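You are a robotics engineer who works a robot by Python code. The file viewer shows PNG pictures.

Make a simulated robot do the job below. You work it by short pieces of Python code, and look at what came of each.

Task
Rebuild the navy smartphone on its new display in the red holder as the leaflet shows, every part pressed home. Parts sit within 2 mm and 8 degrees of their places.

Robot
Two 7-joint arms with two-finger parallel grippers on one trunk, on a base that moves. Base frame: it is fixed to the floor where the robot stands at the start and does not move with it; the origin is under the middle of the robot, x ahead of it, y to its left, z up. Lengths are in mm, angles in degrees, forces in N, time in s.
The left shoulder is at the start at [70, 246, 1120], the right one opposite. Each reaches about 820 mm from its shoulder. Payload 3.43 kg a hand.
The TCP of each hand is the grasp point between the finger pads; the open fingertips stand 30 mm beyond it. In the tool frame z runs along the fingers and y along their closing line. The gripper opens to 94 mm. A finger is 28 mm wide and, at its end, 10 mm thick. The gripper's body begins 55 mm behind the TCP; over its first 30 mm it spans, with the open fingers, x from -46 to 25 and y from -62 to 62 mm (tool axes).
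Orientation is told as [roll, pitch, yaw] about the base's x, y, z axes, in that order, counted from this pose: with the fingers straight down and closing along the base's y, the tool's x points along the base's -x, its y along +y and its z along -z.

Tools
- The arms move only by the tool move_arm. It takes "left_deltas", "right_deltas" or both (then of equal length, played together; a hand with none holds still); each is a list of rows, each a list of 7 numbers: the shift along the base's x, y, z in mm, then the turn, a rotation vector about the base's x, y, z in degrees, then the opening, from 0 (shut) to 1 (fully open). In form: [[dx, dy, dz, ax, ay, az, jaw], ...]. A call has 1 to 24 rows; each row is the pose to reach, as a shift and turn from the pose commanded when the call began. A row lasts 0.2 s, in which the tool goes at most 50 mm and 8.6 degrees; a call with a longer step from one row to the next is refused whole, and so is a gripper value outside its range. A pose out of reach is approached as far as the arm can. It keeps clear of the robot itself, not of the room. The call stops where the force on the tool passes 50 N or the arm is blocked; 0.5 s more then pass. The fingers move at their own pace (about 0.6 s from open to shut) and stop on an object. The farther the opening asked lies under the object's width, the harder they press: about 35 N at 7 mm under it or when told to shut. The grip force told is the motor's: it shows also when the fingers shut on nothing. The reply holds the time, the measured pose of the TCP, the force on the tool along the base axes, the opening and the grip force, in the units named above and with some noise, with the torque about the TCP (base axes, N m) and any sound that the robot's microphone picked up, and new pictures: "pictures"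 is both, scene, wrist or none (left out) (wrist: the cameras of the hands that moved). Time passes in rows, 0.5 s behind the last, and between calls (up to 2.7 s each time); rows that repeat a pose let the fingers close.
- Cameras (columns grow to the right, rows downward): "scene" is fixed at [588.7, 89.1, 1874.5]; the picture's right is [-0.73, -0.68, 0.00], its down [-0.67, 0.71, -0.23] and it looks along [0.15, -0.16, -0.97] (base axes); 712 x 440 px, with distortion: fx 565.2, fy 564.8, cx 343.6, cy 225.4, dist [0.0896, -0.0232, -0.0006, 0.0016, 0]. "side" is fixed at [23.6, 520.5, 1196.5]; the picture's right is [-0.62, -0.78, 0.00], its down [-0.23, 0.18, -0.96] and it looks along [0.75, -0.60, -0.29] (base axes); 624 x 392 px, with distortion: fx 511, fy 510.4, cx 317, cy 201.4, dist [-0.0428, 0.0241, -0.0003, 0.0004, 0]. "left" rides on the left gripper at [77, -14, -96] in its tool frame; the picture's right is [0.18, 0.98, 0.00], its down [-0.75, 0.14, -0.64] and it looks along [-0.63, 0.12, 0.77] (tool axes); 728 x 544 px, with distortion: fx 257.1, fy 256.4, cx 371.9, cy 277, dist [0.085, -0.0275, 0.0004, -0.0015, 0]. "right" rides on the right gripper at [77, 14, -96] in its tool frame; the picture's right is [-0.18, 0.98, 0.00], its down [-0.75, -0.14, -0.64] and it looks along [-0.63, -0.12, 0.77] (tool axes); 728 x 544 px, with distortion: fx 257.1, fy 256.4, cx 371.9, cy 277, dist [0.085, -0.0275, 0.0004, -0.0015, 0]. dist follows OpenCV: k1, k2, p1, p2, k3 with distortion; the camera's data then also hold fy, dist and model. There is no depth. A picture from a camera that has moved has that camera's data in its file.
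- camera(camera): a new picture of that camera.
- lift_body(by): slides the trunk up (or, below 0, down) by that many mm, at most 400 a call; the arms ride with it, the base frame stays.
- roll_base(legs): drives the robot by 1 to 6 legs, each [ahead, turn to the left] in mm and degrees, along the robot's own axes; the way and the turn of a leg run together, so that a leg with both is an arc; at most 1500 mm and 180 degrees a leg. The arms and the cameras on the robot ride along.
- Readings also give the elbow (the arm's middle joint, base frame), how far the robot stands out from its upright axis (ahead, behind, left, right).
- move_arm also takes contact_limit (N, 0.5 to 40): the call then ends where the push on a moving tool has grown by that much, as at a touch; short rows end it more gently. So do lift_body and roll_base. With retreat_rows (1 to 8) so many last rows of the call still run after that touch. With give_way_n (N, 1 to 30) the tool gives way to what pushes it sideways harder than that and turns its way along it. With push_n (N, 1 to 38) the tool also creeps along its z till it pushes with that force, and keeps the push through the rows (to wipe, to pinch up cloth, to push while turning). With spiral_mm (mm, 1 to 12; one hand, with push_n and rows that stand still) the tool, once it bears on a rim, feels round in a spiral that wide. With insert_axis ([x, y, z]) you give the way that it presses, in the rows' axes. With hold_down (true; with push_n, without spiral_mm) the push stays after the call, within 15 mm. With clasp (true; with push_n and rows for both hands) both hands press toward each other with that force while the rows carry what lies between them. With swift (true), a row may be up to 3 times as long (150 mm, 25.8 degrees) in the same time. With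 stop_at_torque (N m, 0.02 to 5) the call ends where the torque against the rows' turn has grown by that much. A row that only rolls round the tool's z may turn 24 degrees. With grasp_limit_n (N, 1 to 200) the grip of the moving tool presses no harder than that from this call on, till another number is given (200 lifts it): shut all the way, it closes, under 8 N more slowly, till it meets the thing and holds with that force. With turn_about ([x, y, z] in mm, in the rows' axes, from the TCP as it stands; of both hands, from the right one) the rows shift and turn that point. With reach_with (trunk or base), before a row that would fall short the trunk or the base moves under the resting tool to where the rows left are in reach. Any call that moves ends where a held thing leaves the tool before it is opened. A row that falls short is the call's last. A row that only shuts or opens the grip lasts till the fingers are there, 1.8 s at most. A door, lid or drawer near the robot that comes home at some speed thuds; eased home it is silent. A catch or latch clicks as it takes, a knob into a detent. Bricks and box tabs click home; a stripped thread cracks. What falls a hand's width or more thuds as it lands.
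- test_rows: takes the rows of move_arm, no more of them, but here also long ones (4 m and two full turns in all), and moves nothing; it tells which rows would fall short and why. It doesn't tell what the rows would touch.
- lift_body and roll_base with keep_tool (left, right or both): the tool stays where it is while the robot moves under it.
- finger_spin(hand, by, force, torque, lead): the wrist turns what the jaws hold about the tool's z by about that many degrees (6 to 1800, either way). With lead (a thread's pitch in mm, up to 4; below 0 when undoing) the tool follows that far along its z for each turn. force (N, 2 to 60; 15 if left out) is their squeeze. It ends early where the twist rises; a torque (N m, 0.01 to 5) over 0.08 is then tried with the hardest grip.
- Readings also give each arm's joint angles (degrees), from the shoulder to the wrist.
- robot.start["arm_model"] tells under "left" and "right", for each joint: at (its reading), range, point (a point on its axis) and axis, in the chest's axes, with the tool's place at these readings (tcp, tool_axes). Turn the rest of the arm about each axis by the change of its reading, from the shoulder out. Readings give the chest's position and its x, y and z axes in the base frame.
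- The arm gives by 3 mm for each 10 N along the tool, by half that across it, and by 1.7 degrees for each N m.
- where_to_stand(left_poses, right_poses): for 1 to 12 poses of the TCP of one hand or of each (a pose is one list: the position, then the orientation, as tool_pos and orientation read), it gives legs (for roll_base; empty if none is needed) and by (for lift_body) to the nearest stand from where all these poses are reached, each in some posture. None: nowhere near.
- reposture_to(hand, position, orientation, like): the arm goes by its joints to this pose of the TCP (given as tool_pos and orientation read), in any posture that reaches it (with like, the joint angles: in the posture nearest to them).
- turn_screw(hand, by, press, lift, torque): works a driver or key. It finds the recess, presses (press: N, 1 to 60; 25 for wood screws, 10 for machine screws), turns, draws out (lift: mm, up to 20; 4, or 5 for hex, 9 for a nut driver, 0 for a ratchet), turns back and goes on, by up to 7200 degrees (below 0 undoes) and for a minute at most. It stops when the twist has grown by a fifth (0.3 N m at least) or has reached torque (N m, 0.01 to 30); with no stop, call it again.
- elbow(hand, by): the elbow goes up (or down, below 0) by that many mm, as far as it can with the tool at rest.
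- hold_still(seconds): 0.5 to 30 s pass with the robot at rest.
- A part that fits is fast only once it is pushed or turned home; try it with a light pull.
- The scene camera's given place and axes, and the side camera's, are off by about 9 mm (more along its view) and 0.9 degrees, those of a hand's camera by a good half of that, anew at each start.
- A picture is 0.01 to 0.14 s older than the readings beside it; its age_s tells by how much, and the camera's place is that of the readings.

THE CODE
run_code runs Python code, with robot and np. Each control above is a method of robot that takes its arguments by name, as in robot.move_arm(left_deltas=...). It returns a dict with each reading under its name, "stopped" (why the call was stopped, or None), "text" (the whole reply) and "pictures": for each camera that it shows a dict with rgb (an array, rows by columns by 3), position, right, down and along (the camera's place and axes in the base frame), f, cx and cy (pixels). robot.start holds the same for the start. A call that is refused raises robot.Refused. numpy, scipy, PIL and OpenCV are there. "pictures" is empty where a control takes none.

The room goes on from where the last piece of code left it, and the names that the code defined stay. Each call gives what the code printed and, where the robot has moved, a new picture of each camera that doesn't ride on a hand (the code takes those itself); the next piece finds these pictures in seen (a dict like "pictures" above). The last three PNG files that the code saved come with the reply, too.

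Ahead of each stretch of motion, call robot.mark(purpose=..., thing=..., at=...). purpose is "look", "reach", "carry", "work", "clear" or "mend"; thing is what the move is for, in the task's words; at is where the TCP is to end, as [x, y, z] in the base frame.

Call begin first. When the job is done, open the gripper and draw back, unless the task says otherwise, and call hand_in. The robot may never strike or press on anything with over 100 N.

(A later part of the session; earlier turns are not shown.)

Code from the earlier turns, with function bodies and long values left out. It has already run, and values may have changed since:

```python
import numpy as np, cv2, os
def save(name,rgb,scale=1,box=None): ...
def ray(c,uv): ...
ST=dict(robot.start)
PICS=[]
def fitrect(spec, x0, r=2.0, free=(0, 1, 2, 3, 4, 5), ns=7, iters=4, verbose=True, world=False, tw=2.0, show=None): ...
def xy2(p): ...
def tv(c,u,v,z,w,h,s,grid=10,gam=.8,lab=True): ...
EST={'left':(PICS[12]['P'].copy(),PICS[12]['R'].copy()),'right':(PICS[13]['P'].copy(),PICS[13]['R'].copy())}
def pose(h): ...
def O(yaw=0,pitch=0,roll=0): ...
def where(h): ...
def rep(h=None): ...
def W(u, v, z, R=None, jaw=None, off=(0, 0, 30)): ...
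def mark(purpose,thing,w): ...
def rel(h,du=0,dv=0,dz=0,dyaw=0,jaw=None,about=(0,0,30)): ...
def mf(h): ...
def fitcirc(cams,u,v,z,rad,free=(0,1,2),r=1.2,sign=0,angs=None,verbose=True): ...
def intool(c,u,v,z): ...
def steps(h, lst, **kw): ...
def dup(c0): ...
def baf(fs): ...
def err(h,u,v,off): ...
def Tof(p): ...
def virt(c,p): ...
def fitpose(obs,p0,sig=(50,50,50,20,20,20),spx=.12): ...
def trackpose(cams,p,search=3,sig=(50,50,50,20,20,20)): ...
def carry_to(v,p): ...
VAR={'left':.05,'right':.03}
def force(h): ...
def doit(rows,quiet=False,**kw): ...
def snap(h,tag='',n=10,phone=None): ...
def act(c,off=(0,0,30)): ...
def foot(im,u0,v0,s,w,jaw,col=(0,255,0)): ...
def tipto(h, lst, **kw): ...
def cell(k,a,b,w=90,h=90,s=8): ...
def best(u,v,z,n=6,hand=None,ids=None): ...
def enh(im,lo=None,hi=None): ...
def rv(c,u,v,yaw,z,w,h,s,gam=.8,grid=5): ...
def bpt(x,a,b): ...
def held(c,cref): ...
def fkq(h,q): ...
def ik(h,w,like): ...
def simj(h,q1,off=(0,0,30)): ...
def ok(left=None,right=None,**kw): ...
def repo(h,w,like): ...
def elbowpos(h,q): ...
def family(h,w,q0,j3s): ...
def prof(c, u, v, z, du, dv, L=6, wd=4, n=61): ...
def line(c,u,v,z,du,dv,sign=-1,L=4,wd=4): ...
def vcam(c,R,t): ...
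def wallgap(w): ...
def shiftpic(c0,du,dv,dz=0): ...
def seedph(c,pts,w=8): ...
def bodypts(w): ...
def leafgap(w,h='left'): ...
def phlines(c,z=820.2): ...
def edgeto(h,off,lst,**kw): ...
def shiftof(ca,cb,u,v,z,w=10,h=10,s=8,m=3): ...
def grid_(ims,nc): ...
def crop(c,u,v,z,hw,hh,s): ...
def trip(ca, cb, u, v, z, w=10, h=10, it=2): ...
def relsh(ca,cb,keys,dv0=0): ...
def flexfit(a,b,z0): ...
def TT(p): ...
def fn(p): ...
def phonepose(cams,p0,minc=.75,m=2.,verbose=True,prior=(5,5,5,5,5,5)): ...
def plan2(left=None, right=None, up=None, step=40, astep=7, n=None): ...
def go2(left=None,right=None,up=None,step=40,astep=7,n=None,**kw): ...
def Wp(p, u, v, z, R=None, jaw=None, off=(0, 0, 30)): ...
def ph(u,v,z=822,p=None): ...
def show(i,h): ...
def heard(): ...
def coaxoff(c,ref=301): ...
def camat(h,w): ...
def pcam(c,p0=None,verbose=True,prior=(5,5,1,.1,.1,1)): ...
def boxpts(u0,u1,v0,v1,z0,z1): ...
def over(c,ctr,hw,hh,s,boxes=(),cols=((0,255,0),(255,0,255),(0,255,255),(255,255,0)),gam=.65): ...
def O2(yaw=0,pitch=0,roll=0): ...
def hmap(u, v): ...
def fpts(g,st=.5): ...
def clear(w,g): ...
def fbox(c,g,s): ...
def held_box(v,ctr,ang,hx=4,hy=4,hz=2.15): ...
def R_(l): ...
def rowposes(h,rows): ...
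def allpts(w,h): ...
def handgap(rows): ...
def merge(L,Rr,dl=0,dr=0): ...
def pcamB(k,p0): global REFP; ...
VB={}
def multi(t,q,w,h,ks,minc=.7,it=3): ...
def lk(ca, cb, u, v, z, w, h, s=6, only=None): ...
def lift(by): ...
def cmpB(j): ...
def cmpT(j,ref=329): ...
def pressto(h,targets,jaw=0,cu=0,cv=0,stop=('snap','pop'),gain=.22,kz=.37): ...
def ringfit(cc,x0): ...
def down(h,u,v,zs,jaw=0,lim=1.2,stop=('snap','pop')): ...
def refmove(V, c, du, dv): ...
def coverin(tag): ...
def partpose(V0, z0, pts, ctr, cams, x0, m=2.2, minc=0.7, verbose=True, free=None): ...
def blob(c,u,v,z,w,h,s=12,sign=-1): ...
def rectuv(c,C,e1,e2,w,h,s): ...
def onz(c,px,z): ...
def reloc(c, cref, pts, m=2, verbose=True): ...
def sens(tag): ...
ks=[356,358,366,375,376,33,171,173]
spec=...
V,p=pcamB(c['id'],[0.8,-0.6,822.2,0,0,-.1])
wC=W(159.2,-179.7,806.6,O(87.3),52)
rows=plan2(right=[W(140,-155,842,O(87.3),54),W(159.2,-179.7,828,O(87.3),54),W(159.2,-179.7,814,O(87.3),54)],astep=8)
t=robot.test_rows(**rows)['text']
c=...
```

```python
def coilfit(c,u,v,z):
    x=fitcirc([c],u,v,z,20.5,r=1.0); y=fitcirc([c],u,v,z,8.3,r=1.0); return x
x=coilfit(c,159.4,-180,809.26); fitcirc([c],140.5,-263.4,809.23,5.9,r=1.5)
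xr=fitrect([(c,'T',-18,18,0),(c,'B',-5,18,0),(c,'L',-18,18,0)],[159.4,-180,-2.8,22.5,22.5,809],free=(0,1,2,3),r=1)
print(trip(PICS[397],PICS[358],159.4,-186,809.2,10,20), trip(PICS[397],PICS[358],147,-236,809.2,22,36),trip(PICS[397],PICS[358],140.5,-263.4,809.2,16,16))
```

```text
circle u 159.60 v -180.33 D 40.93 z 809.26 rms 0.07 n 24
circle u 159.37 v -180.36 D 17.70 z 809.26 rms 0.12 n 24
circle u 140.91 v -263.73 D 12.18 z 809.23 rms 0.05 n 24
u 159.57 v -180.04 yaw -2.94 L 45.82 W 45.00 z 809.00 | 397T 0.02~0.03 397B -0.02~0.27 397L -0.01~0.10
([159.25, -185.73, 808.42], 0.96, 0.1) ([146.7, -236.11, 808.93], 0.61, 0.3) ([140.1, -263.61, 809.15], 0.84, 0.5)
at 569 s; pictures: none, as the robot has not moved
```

```python
steps('right',[(1.5,.1,-4,52),(1.7,.1,-7.8,50),(1.7,.1,-8.6,50)],quiet=True); rep('right')
c=snap('right','around coil'); x=coilfit(c,159.4,-180,809.26); fitcirc([c],140.5,-263.4,809.23,5.9,r=1.5)
save('b.png',tv(c,159.2,-179.7,809,70,80,10,gam=.7))
```

```text
right tip [ 159.95 -179.96  806.24] ori [ 0.23 -0.05 87.19] | read tip [ 159.69 -179.09  805.37] F [-0.4  0.2  0. ] T [ 0.01 -0.    0.02] open 50.1 grip 0.0 q [88, 11, 47, 49, -41, -68, -65] elb [-127, -169, 1195]
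  t 570.0 stopped: None chest z 1226.1 ["right joints allow a turn about the tool's z of: [260.0, -110.0]"]
pic 398 right around coil table feat 8 med 0.22 d [-0.01 -0.65  0.12] [ 0.01 -0.05  0.03] vs est [ 0.24  0.28 -0.93]
   tip [ 160.08 -179.66  805.31] ori [ 0.44 -0.08 86.71]
   cmd tip [ 160.03 -179.82  805.8 ] ori [ 0.29 -0.06 87.05] g 0.47
circle u 159.59 v -180.26 D 40.91 z 809.26 rms 0.05 n 24
circle u 159.44 v -180.34 D 17.77 z 809.26 rms 0.10 n 24
circle u 140.92 v -263.60 D 12.18 z 809.23 rms 0.06 n 24
at 570 s; pictures: scene, side, b.png
```

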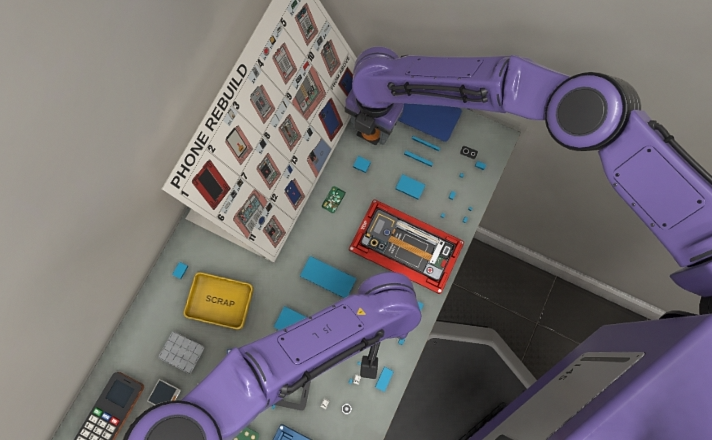

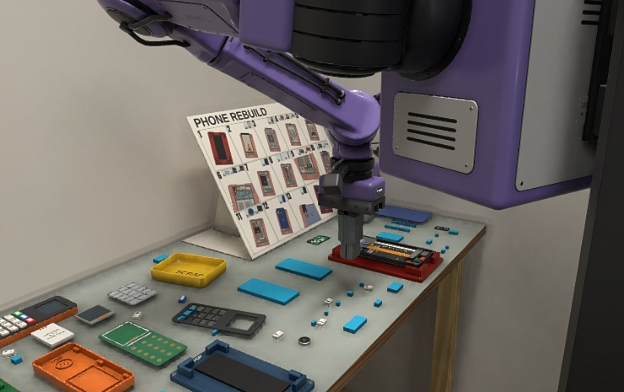

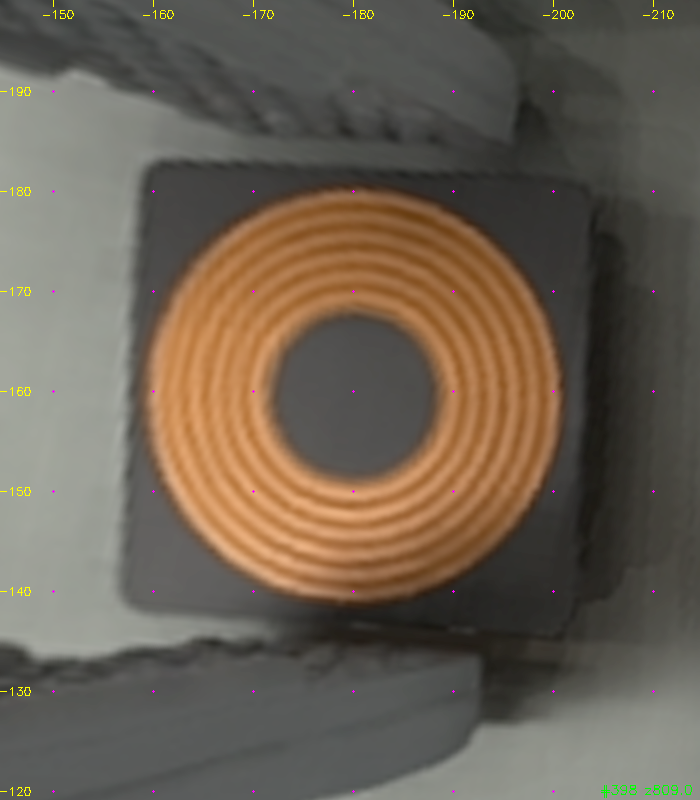

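```python
steps('right',[(-.2,0,.6,50),(-.2,0,.6,0),(-.2,0,.6,0)],quiet=True,grasp_limit_n=8); rep('right')
if ST['right_grip_force']<3:
    steps('right',[(0,0,0,0)]*2,quiet=True); rep('right')
c=snap('right','coil pinched'); cCO=c; xco=coilfit(c,159.4,-180,809.26); fitcirc([c],140.5,-263.4,809.23,5.9,r=1.5)
xr=fitrect([(c,'L',-18,18,0),(c,'T',-18,-10,0)],[159.4,-180,-2.8,22.5,22.5,809],free=(0,1,2),r=1)
save('b.png',tv(c,159.2,-179.7,809,70,80,10,gam=.7))
```

```text
right tip [ 159.81 -179.84  806.42] ori [ 0.31 -0.05 87.01] | read tip [ 159.62 -180.12  806.82] F [ 0.2  0.3 -0.7] T [-0.    0.02 -0.03] open 45.6 grip 5.3 q [88, 12, 46, 49, -41, -67, -65] elb [-130, -169, 1197]
  t 571.0 stopped: None chest z 1226.1 ["right joints allow a turn about the tool's z of: [260.0, -110.0]"]
pic 399 right coil pinched table feat 8 med 0.23 d [-0.48 -0.31 -0.47] [ 0.04 -0.02  0.  ] vs est [-0.32 -0.42 -0.18]
   tip [ 159.42 -180.27  806.24] ori [ 0.44 -0.02 86.74]
   cmd tip [ 159.69 -179.98  806.36] ori [ 0.35 -0.04 86.93] g 0.33
circle u 159.27 v -180.59 D 41.15 z 809.26 rms 0.07 n 24
circle u 159.11 v -180.61 D 17.91 z 809.26 rms 0.11 n 24
circle u 140.87 v -263.71 D 12.19 z 809.23 rms 0.09 n 24
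u 159.92 v -180.21 yaw -3.29 L 45.00 W 45.00 z 809.00 | 399L 0.00~0.09 399T 0.01~0.27
at 571 s; pictures: scene, side, b.png
```

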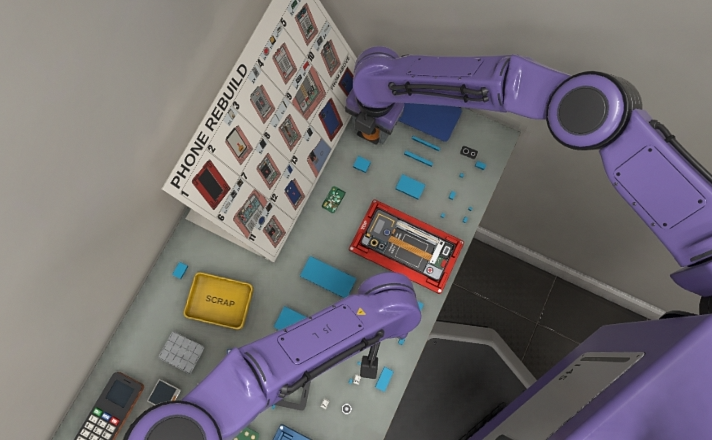

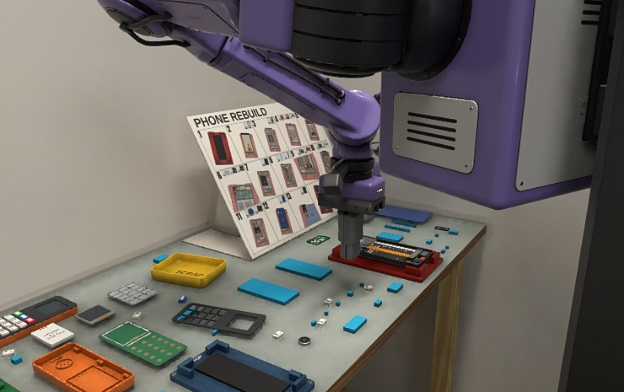

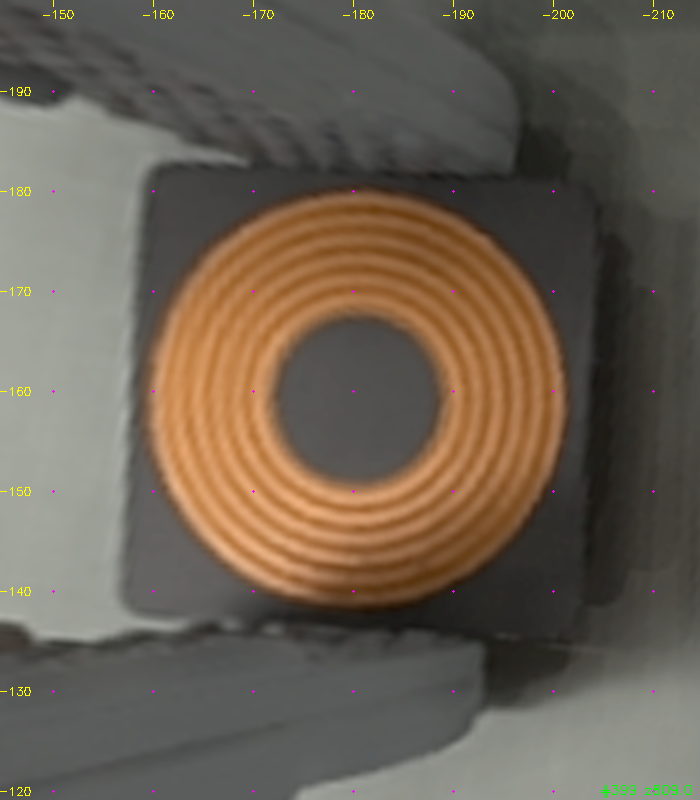

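```python
CO=intool(cCO,159.2,-180.6,809.26); print(CO)
wb=W(-11.8,7.8,838,O(90.3),0,off=CO)
rows=plan2(right=[W(135,-155,846,O(87.5),0),W(20,-22,846,O(90),0),wb],up={'right':20},astep=8); print(len(rows['right_deltas']),handgap(rows)); t=robot.test_rows(**rows)['text']; print(t)
print([xy2(w[0]+w[1]@CO).round().tolist() for w in rowposes('right',rows)])
if 'every row' in t and min(handgap(rows))>25:
    mark('carry','coil',W(-11.8,7.8,826.5,O(90.3),0,off=CO))
    r=doit(rows); print(heard()); c=snap('right','coil over outline')
    H=held(c,cCO); coilfit(H,159.2,-180.6,809.26)
    save('a.png',c['rgb'],2); save('b.png',tv(c,-12,0,823.1,90,90,9,gam=.7))
```

```text
[ 0.34  0.23 26.98]
12 [239, 238, 238, 230, 209, 182, 158, 130, 105, 79, 53, 46]
every row is in reach
[[159.0, -180.0, 817.0], [159.0, -180.0, 826.0], [159.0, -180.0, 829.0], [153.0, -173.0, 835.0], [133.0, -154.0, 849.0], [110.0, -127.0, 849.0], [87.0, -100.0, 849.0], [64.0, -74.0, 849.0], [41.0, -47.0, 849.0], [18.0, -21.0, 848.0], [-4.0, 0.0, 841.0], [-12.0, 8.0, 838.0]]
right tip [-11.83   7.89 834.93] ori [-0.02  0.   90.29] | read tip [-12.16   7.49 834.85] F [0.9 0.3 0.7] T [ 0.   -0.02  0.02] open 45.6 grip 5.5 q [113, 9, 36, 112, -70, -43, -18] elb [-136, -156, 1318]
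  t 573.9 stopped: None chest z 1227.7 ["right joints allow a turn about the tool's z of: [180.0, -160.0]"]
[]
pic 400 right coil over outline table feat 17 med 0.13 d [ 0.39 -0.6  -0.13] [-0.05  0.01  0.05] vs est [ 0.32 -1.06 -0.59]
   tip [-11.45   6.79 834.34] ori [-0.14  0.1  90.29]
   cmd tip [-11.54   6.98 834.43] ori [-0.06  0.03 90.29] g 0.85
circle u 159.23 v -180.66 D 41.10 z 809.26 rms 0.08 n 24
circle u 158.96 v -180.78 D 17.45 z 809.26 rms 0.11 n 24
at 574 s; pictures: scene, side, a.png, b.png
```

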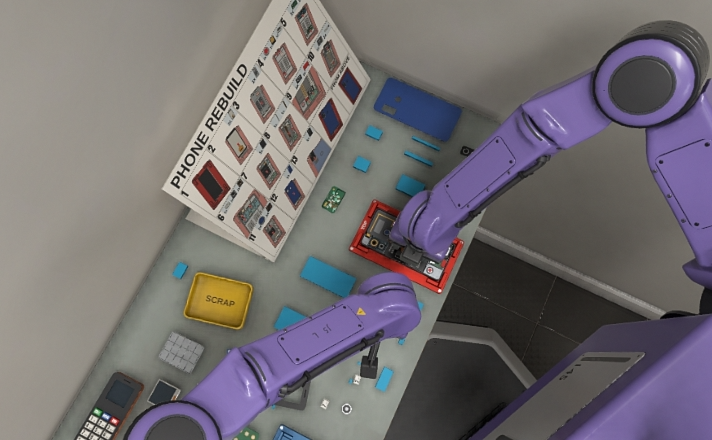

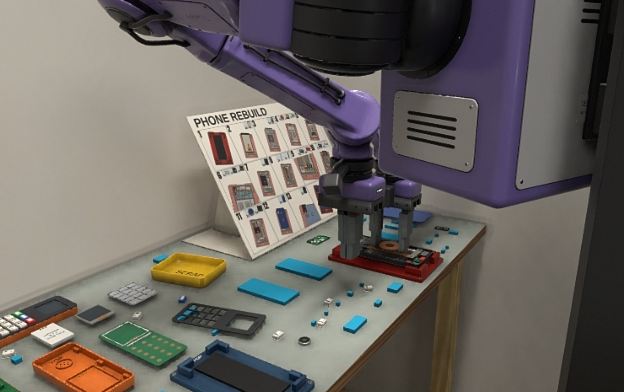

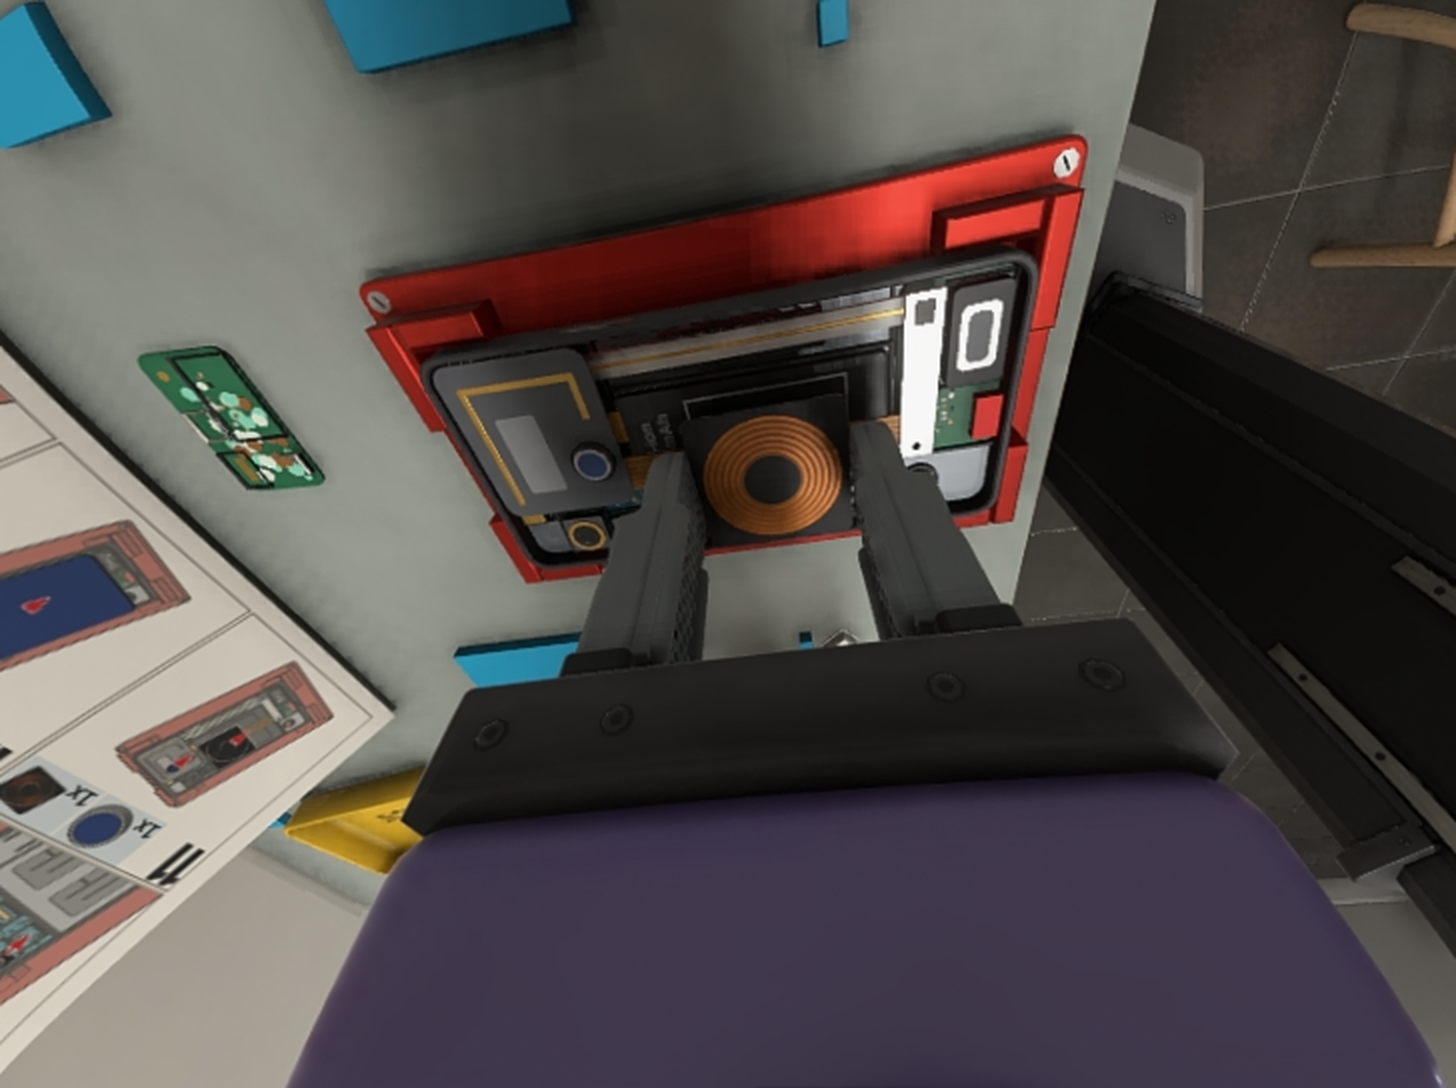

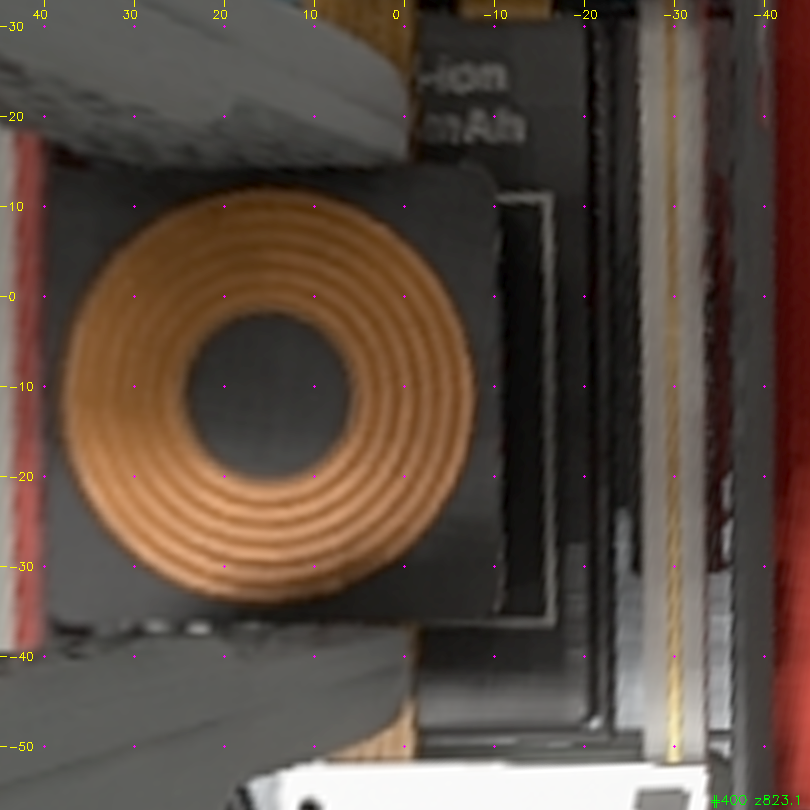

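```python
c400=c
T_=line(c,11,-13,823.1,1,0,sign=1,L=2,wd=3)[0]; B_=line(c,-36.2,-13,823.1,1,0,sign=1,L=2,wd=3)[0]; Rv=[line(c,u_,-16.1,823.1,0,1,sign=1,L=2,wd=6)[1] for u_ in (5,-12,-24)]
print(T_,B_,Rv,'coil',act(c,CO)); tg=np.array([(T_+B_)/2-.2,np.mean(Rv)+23.45]); print(tg)
xr=fitrect([(c,'R',-18,18,0),(c,'L',-18,18,0)],[-11.6,6.5,0,22.8,22.8,act(c,CO)[2]-.3],free=(1,2,4),r=1)
MID=[(40.3,-28.5,825.3,6,6),(72,-28.5,825.3,6,6),(55,-19.5,825.3,7,7),(-55.7,-29.5,825,9,9),(-70,-21,824.4,20,13),(22,-8,823.1,10,9)]
d=tg-act(c,CO)[:2]; EST['right']=(c['P'].copy(),c['R'].copy()); VAR['right']=.1; t=act(c)
tipto('right',[(t[0]+d[0],t[1]+d[1],z,0) for z in (830,826.2,825.0,825.0,825.0)],quiet=True); print(mf('right'),heard())
c=snap('right','coil low'); v=reloc(c,c400,MID); print('tip',act(v),'coil',act(v,CO))
save('b.png',tv(v,-12,0,823.1,90,90,9,gam=.6))
```

```text
11.02 -36.21 [-15.97, -16.06, -16.1] coil [-11.68   6.45 837.36]
[-12.79   7.41]
u -11.60 v 6.40 yaw 0.55 L 45.60 W 46.33 z 837.06 | 400R 0.02~0.18 400L -0.07~0.16
[ 0.03 -0.05 -0.36] []
pic 401 right coil low table feat 15 med 0.11 d [ 0.77 -0.75  0.23] [-0.02  0.01  0.01] vs est [0.49 0.6  0.24]
   tip [-12.16   8.47 825.25] ori [-0.12  0.09 90.36]
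   cmd tip [-12.41   8.16 825.13] ori [-0.13  0.1  90.32] g 0.48
reloc [ 0.01 -0.05  0.1 ] n 6 rms 0.05
tip [-12.15   8.41 825.35] coil [-12.38   8.07 828.37]
at 575 s; pictures: scene, side, b.png
```

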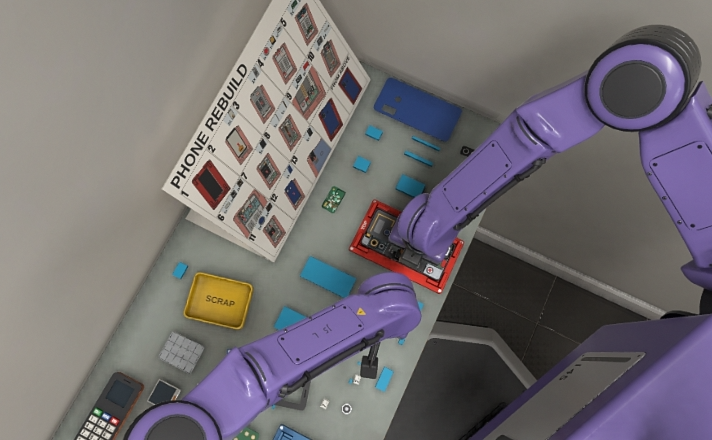

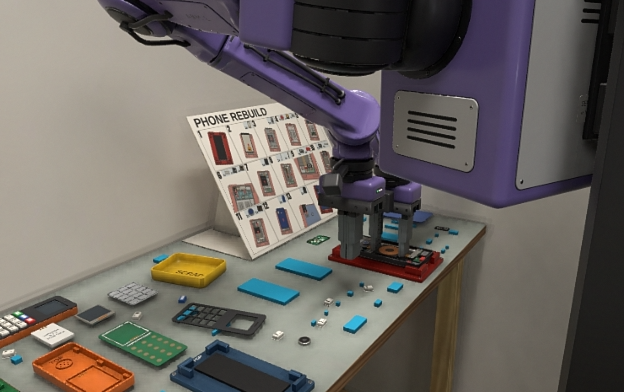

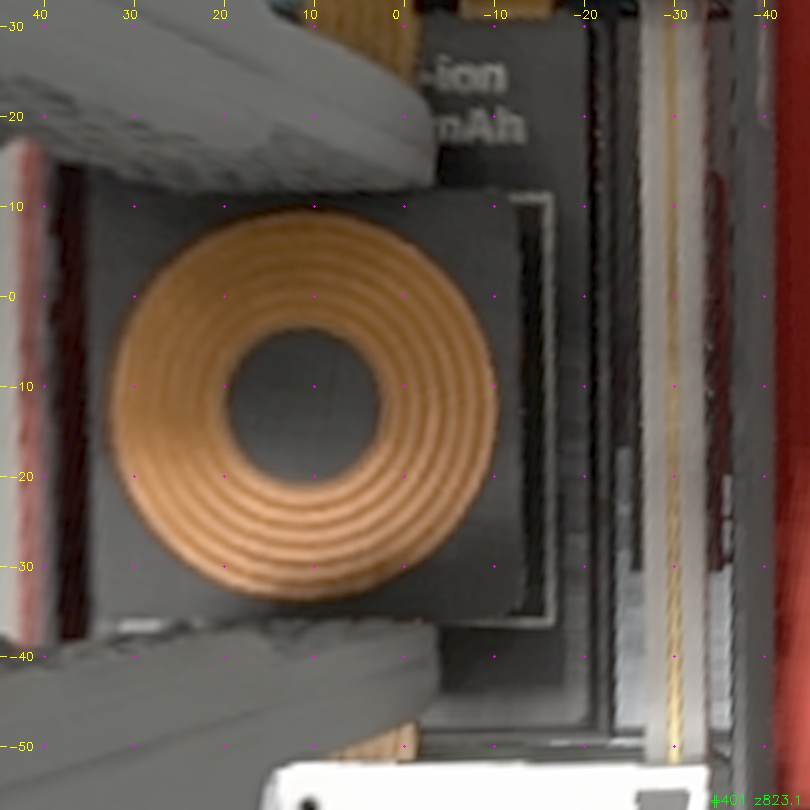

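```python
steps('right',[(-.25,-.6,-1.0,0)]+[(-.25,-.6,-1.7,0)]*3,quiet=True); print(mf('right'),heard())
c=snap('right','coil lower'); v=reloc(c,c400,MID); print('tip',act(v),'coil',act(v,CO)); coilfit(held(c,cCO),159.2,-180.6,809.26)
```

```text
[-0.28  0.43 -0.38] []
pic 402 right coil lower table feat 15 med 0.13 d [ 0.66 -0.49  0.06] [-0.04  0.01  0.04] vs est [-0.25  0.41  0.71]
   tip [-12.98   8.03 824.17] ori [-0.1   0.08 90.33]
   cmd tip [-12.81   7.76 823.7 ] ori [-0.12  0.09 90.32] g 0.33
reloc [ 0.09 -0.04 -0.05] n 6 rms 0.06
tip [-12.89   7.99 824.12] coil [-13.12   7.65 827.14]
circle u 159.23 v -180.66 D 41.10 z 809.26 rms 0.08 n 24
circle u 158.94 v -180.78 D 17.33 z 809.26 rms 0.13 n 24
at 576 s; pictures: scene, side
```

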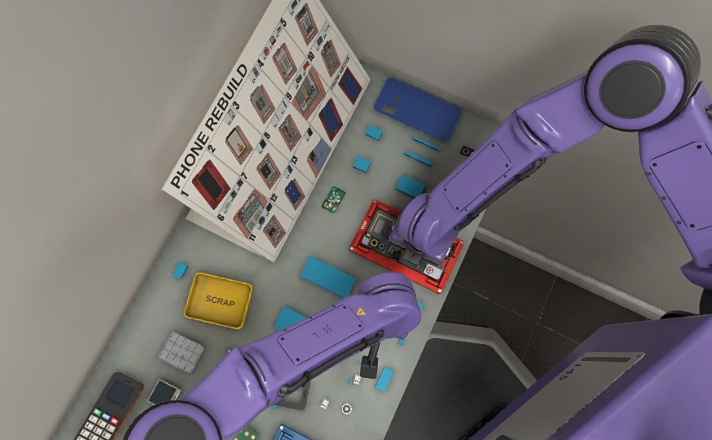

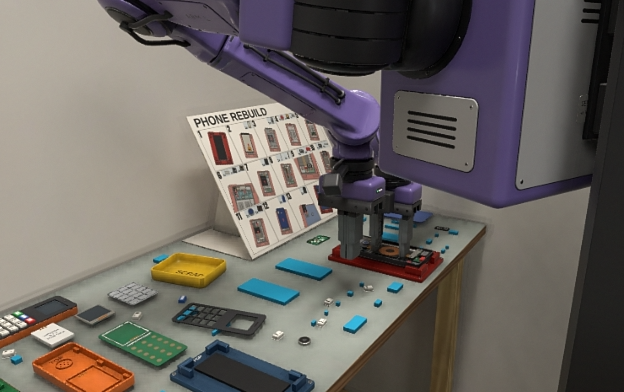

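```python
mark('clear','coil',rel('right',.2,-.2,-.4))
steps('right',[(.2,-.2,-.4,0),(.2,-.2,-.4,50),(.2,-.2,-.4,50),(.2,-.2,-.4,50)],quiet=True); rep('right'); print(mf('right'),heard())
c=snap('right','coil let go'); v=reloc(c,c400,MID); print('tip',act(v),'coil',act(v,CO))
for z in (825.2,826.4): fitcirc([v],-12.7,7.5,z,20.5,r=1.5)
save('b.png',tv(v,-12,0,825.5,90,90,9,gam=.6))
```

```text
right tip [-12.63   7.59 823.33] ori [-0.12  0.08 90.32] | read tip [-13.3    8.44 824.05] F [ 0.8  0.7 -0.7] T [-0.   -0.01 -0.03] open 49.6 grip 0.0 q [112, 8, 35, 111, -72, -42, -17] elb [-132, -156, 1312]
  t 577.0 stopped: None chest z 1227.7 ["right joints allow a turn about the tool's z of: [180.0, -160.0]"]
[ 0.03 -0.08 -0.1 ] []
pic 403 right coil let go table feat 15 med 0.12 d [ 0.41 -0.31 -0.14] [-0.05  0.02  0.08] vs est [-0.15  0.44  0.6 ]
   tip [-12.8    8.02 823.93] ori [-0.09  0.09 90.32]
   cmd tip [-12.68   7.7  823.48] ori [-0.11  0.08 90.32] g 0.26
reloc [ 0.09 -0.13 -0.04] n 6 rms 0.10
tip [-12.7    7.89 823.88] coil [-12.93   7.55 826.9 ]
circle u -12.88 v 8.42 D 41.59 z 825.20 rms 0.05 n 24
circle u -12.94 v 7.68 D 41.22 z 826.40 rms 0.05 n 24
at 577 s; pictures: scene, side, b.png
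```

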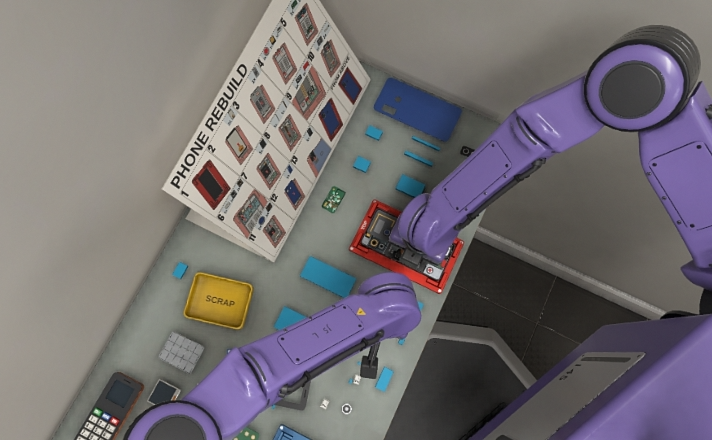

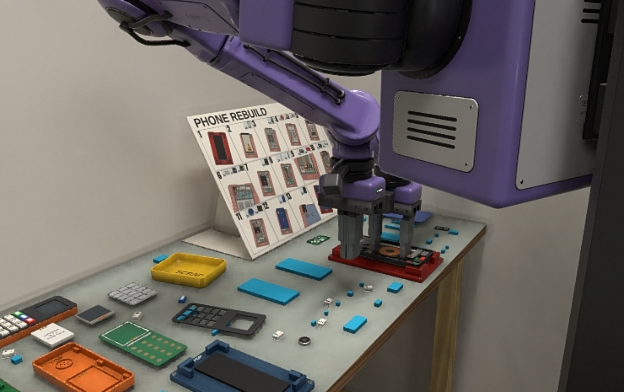

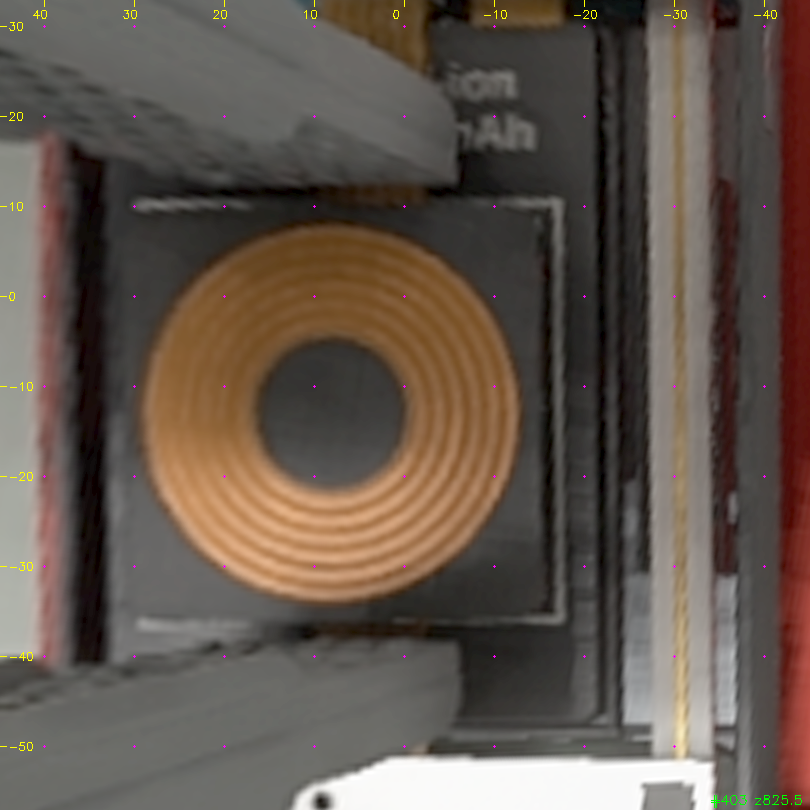

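```python
EST['right']=(v['P'].copy()-[0,0,.2],v['R'].copy()); VAR['right']=.15
mark('work','coil',W(-12.7,7.3,824.5,O(90.3)))
t=act(v)
tipto('right',[(t[0],t[1],827.5,50),(t[0],t[1],830,50),(-12.7,7.3,830.3,15),(-12.7,7.3,830,0),(-12.7,7.3,828.5,0)]+[(-12.7,7.3,827.3,0)]*3,quiet=True,grasp_limit_n=30); rep('right'); print(mf('right'),heard())
c=snap('right','coil pre-press'); v=reloc(c,c400,MID); print('tip',act(v))
save('b.png',tv(v,-12,0,826.4,90,90,9,gam=.6))
```

```text
right tip [-12.8    7.3  827.36] ori [-0.09  0.08 90.31] | read tip [-13.43   7.32 827.79] F [-0.6 -0.2  0.7] T [-0.02  0.03 -0.01] open 0.0 grip 27.0 q [112, 9, 36, 112, -71, -42, -17] elb [-133, -154, 1313]
  t 579.9 stopped: None chest z 1227.7 ["right joints allow a turn about the tool's z of: [180.0, -160.0]"]
[-0.31 -0.21  0.48] []
pic 404 right coil pre-press table feat 16 med 0.11 d [ 0.59 -0.53 -0.16] [-0.02  0.03  0.02] vs est [ 0.29 -0.29 -0.02]
   tip [-12.51   7.03 827.34] ori [-0.08  0.04 90.26]
   cmd tip [-12.63   7.14 827.35] ori [-0.09  0.07 90.3 ] g 0.58
reloc [ 0.09 -0.06  0.02] n 6 rms 0.06
tip [-12.42   6.97 827.36]
at 580 s; pictures: scene, side, b.png
```

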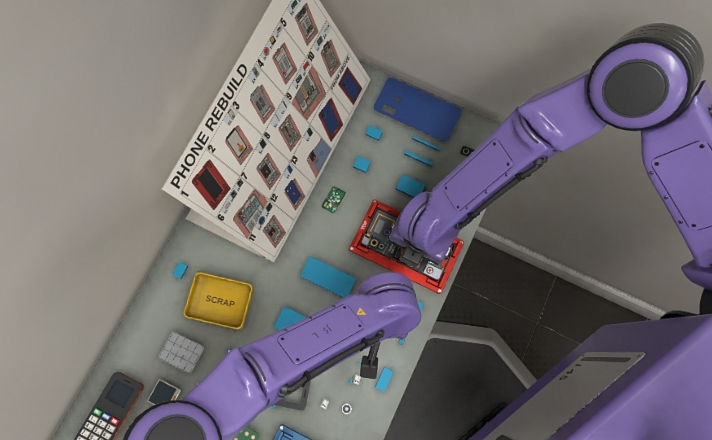

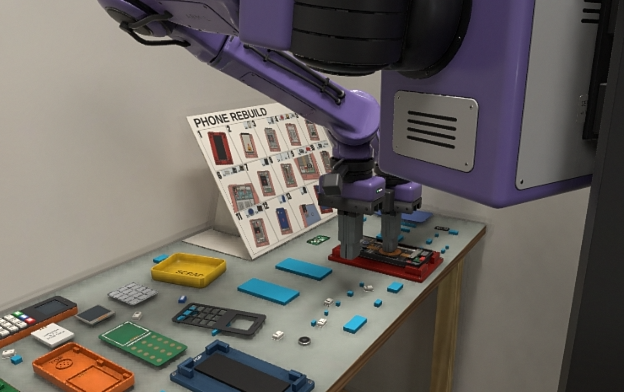

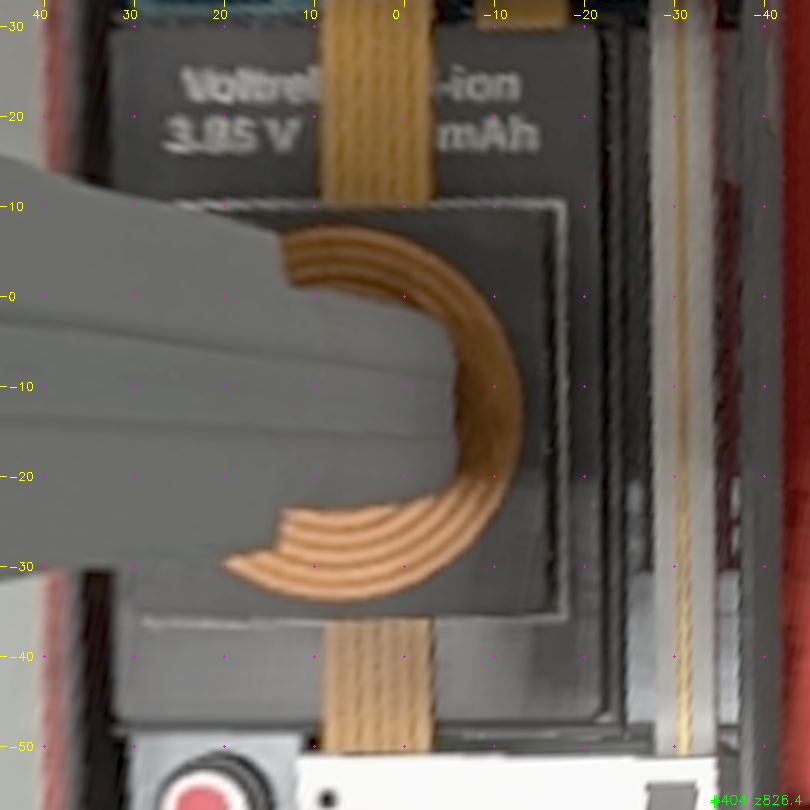

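```python
t=xy2(pose('right')[0]+pose('right')[1]@[0,0,30])
down('right',t[0],t[1],[825.7,825.0,824.4,823.9])
if not heard(): hs=pressto('right',(2.3,3.1,3.9),0)
show(-1,'right'); c=snap('right','coil pressed'); v=reloc(c,c400,MID); print('tip',act(v))
save('b.png',tv(v,-12,0,825.3,90,90,9,gam=.6))
```

```text
825.7 tip [-12.57   7.18 825.69] ori [-0.09  0.05 90.29] [0.36 0.25 0.52] []
825.0 tip [-12.56   7.14 824.97] ori [-0.09  0.05 90.29] [1.16 0.94 1.4 ] ['heard: snap']
-1 581.3 tip [-11.4   7.7 825.2] cnr [ -1.3  -6.2 825.2] [-0.2  -0.1  90.24] F [1.  0.2 1.8] mean [1.16 0.94 1.4 ] T [-0.04  0.01  0.01] 0.0 None ['heard: snap']
pic 405 right coil pressed PHONE feat 4 med 0.21 d [ 0.04 -0.56 -0.19] [0.01 0.01 0.2 ] vs est [ 1.11 -0.16 -0.14]
   tip [-11.4    7.05 824.83] ori [-0.18 -0.08 90.44]
   cmd tip [-12.2    7.07 824.65] ori [-0.09  0.05 90.29] g 0.38
reloc [-1.16 -0.28  0.22] n 6 rms 0.25
tip [-12.56   6.77 825.05]
at 581 s; pictures: scene, side, b.png
```

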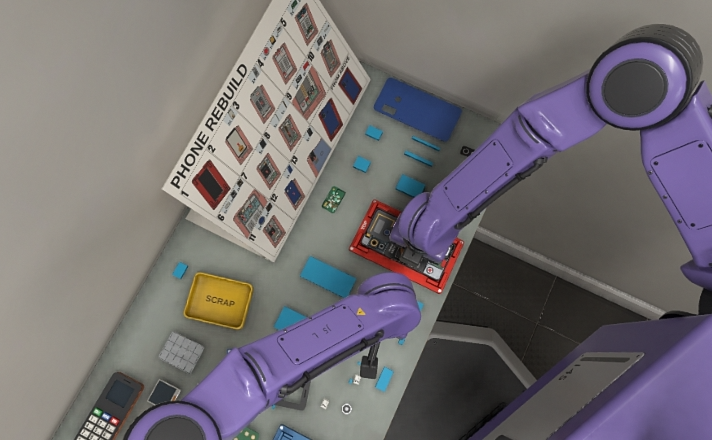

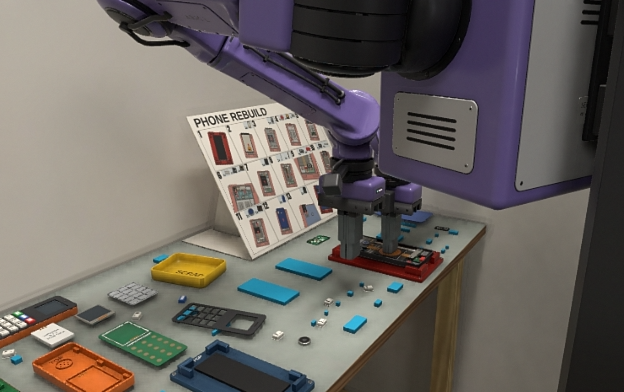

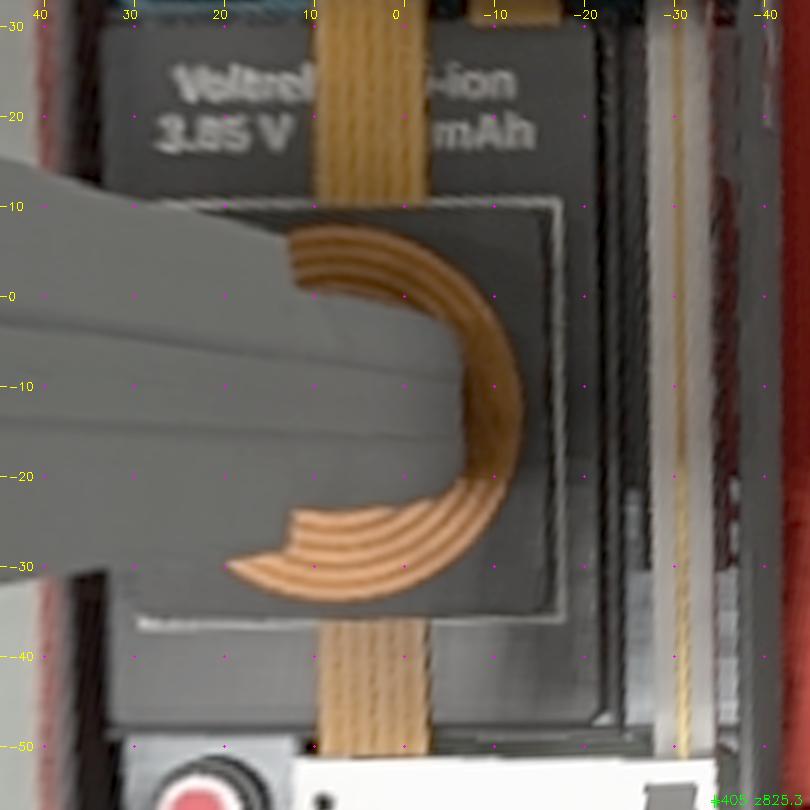

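```python
c_=PICS[397]
def toolray(c,px):
    d=ray(c,np.array(px,float)); d=d[0] if np.ndim(d)>1 else d
    return c['R'].T@(c['position']-c['P']), c['R'].T@d
for px in ((468,690),(1130,620),(403,820),(1237,752),(425,836),(1222,778),(290,1086),(1440,1080),(545,662),(1045,605),(490,735),(1102,675)):
    o,d=toolray(c_,np.array(px)/2.)
    print(px,'x=25:',(o+d*(25-o[0])/d[0]).round(1),' z=-55:',(o+d*(-55-o[2])/d[2]).round(1))
print(o)
sc=seen['side']; save('a.png',sc['rgb'],4,box=(300,100,500,280))
save('b.png',PICS[364]['rgb'],3,box=(450,250,728,544))
print([ (p['id'],p['tag']) for p in PICS if p['hand']=='left' and p['id']>300])
```

```text
(468, 690) x=25: [ 25.  -45.  -58.3]  z=-55: [ 21.  -48.6 -55. ]
(1130, 620) x=25: [ 25.   46.1 -58.7]  z=-55: [ 20.4  49.2 -55. ]
(403, 820) x=25: [ 25.  -44.9 -76.4]  z=-55: [-18.3 -83.7 -55. ]
(1237, 752) x=25: [ 25.   46.3 -76.3]  z=-55: [-18.   75.8 -55. ]
(425, 836) x=25: [ 25.  -41.  -78.6]  z=-55: [-26.5 -83.6 -55. ]
(1222, 778) x=25: [ 25.   43.4 -78.8]  z=-55: [-27.4  76.8 -55. ]
(290, 1086) x=25: [ 25.  -43.  -98.5]  z=-55: [-360.1 -375.7  -55. ]
(1440, 1080) x=25: [  25.    44.5 -100.7]  z=-55: [-587.   444.8  -55. ]
(545, 662) x=25: [ 25.  -34.4 -54.8]  z=-55: [ 25.3 -34.2 -55. ]
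(1045, 605) x=25: [ 25.   37.9 -54.8]  z=-55: [ 25.3  37.7 -55. ]
(490, 735) x=25: [ 25.  -38.3 -66.3]  z=-55: [  8.2 -51.5 -55. ]
(1102, 675) x=25: [ 25.   39.1 -66.3]  z=-55: [  8.1  48.6 -55. ]
[  82.61    6.78 -104.96]
[(304, 'watch coax 2'), (306, 'watch coax 3'), (310, 'watch coax 4'), (312, 'watch coax 5'), (314, 'watch front camera'), (316, 'watch front camera 2'), (319, 'watch front camera 3'), (322, 'speaker pinched'), (328, 'waiting view'), (354, 'speaker held'), (355, 'speaker over frame'), (357, 'speaker low'), (359, 'speaker dropped'), (361, 'speaker look'), (362, 'speaker pre-press'), (363, 'speaker press'), (364, 'speaker after'), (367, 'cover from left')]
at 581 s; pictures: a.png, b.png
```

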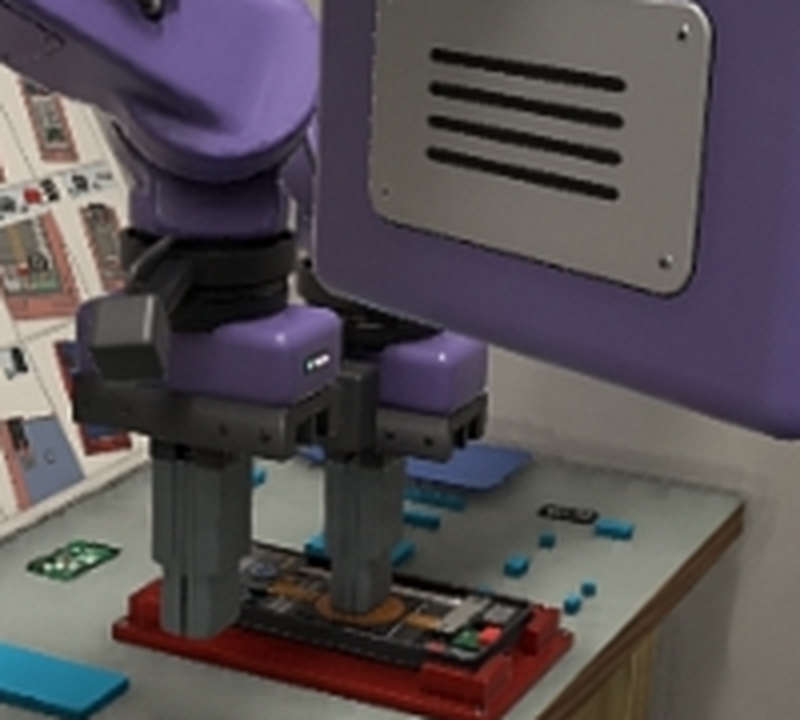

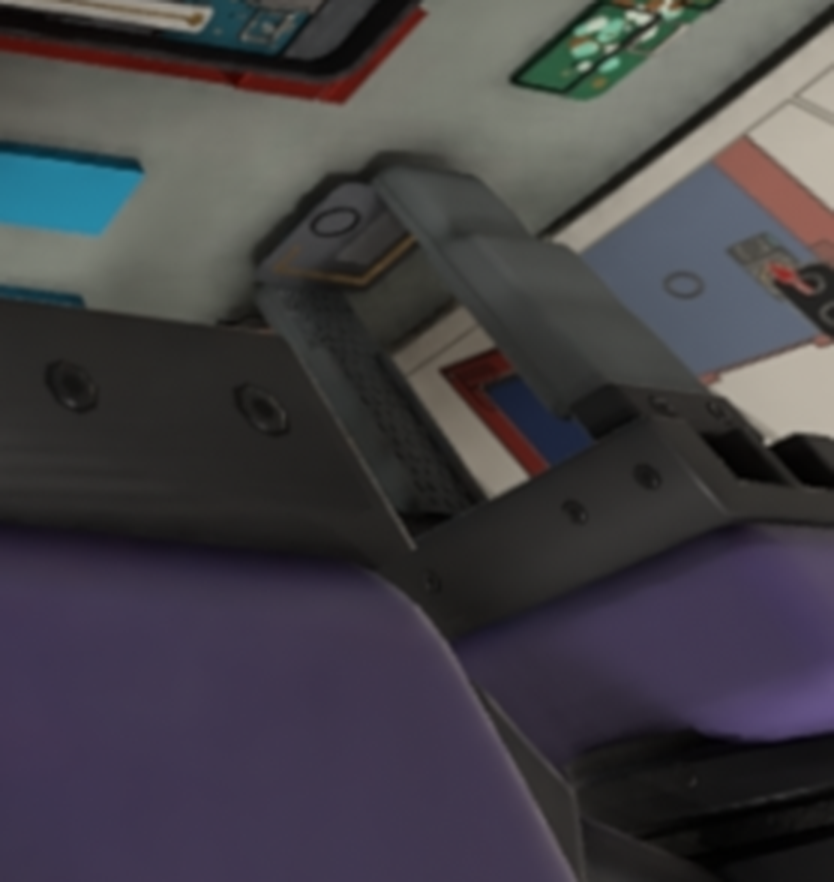

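```python
mark('clear','coil',rel('right',0,-18,22))
r=steps('right',[(.1,.1,z,0) for z in (.4,.8,1.3,2,4,9,15)]+[(2,-18,22,0)],quiet=True); print(heard(),where('right'))
c=snap('right','coil after'); c406=c
save('a.png',tv(c,0,0,825.5,110,190,6,gam=.6))
wB=W(96.6,-261.9,806.5,O(.15),83)
rows=plan2(right=[W(85,-205,845,O(.15),83)],astep=8); print(len(rows['right_deltas']),handgap(rows)); t=robot.test_rows(**rows)['text']; print(t)
print([leafgap(w,'right')[0] for w in rowposes('right',rows)],leafgap(wB,'right'))
print([round(float(xy2(allpts(w,'right'))[:,1].min())) for w in rowposes('right',rows)])
```

```text
[] tip [-10.23 -10.92 846.7 ] ori [-0.1   0.04 90.29]
pic 406 right coil after PHONE feat 3 med 0.08 d [0.59 0.09 0.05] [ 0.   -0.01  0.06] vs est [ 0.31  0.2  -0.11]
   tip [ -9.86 -10.69 846.59] ori [-0.2  -0.   90.33]
   cmd tip [-10.   -10.77 846.63] ori [-0.13  0.03 90.3 ] g 0.68
13 [71, 81, 94, 102, 113, 129, 144, 159, 179, 201, 225, 242, 246]
every row is in reach
[195.0, 184.3, 173.4, 163.6, 155.1, 147.8, 141.8, 137.1, 133.5, 131.1, 129.7, 129.2, 129.2] (99.9, 891.5)
[-111, -126, -140, -153, -164, -174, -182, -199, -217, -234, -250, -263, -267]
at 583 s; pictures: scene, side, a.png
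```

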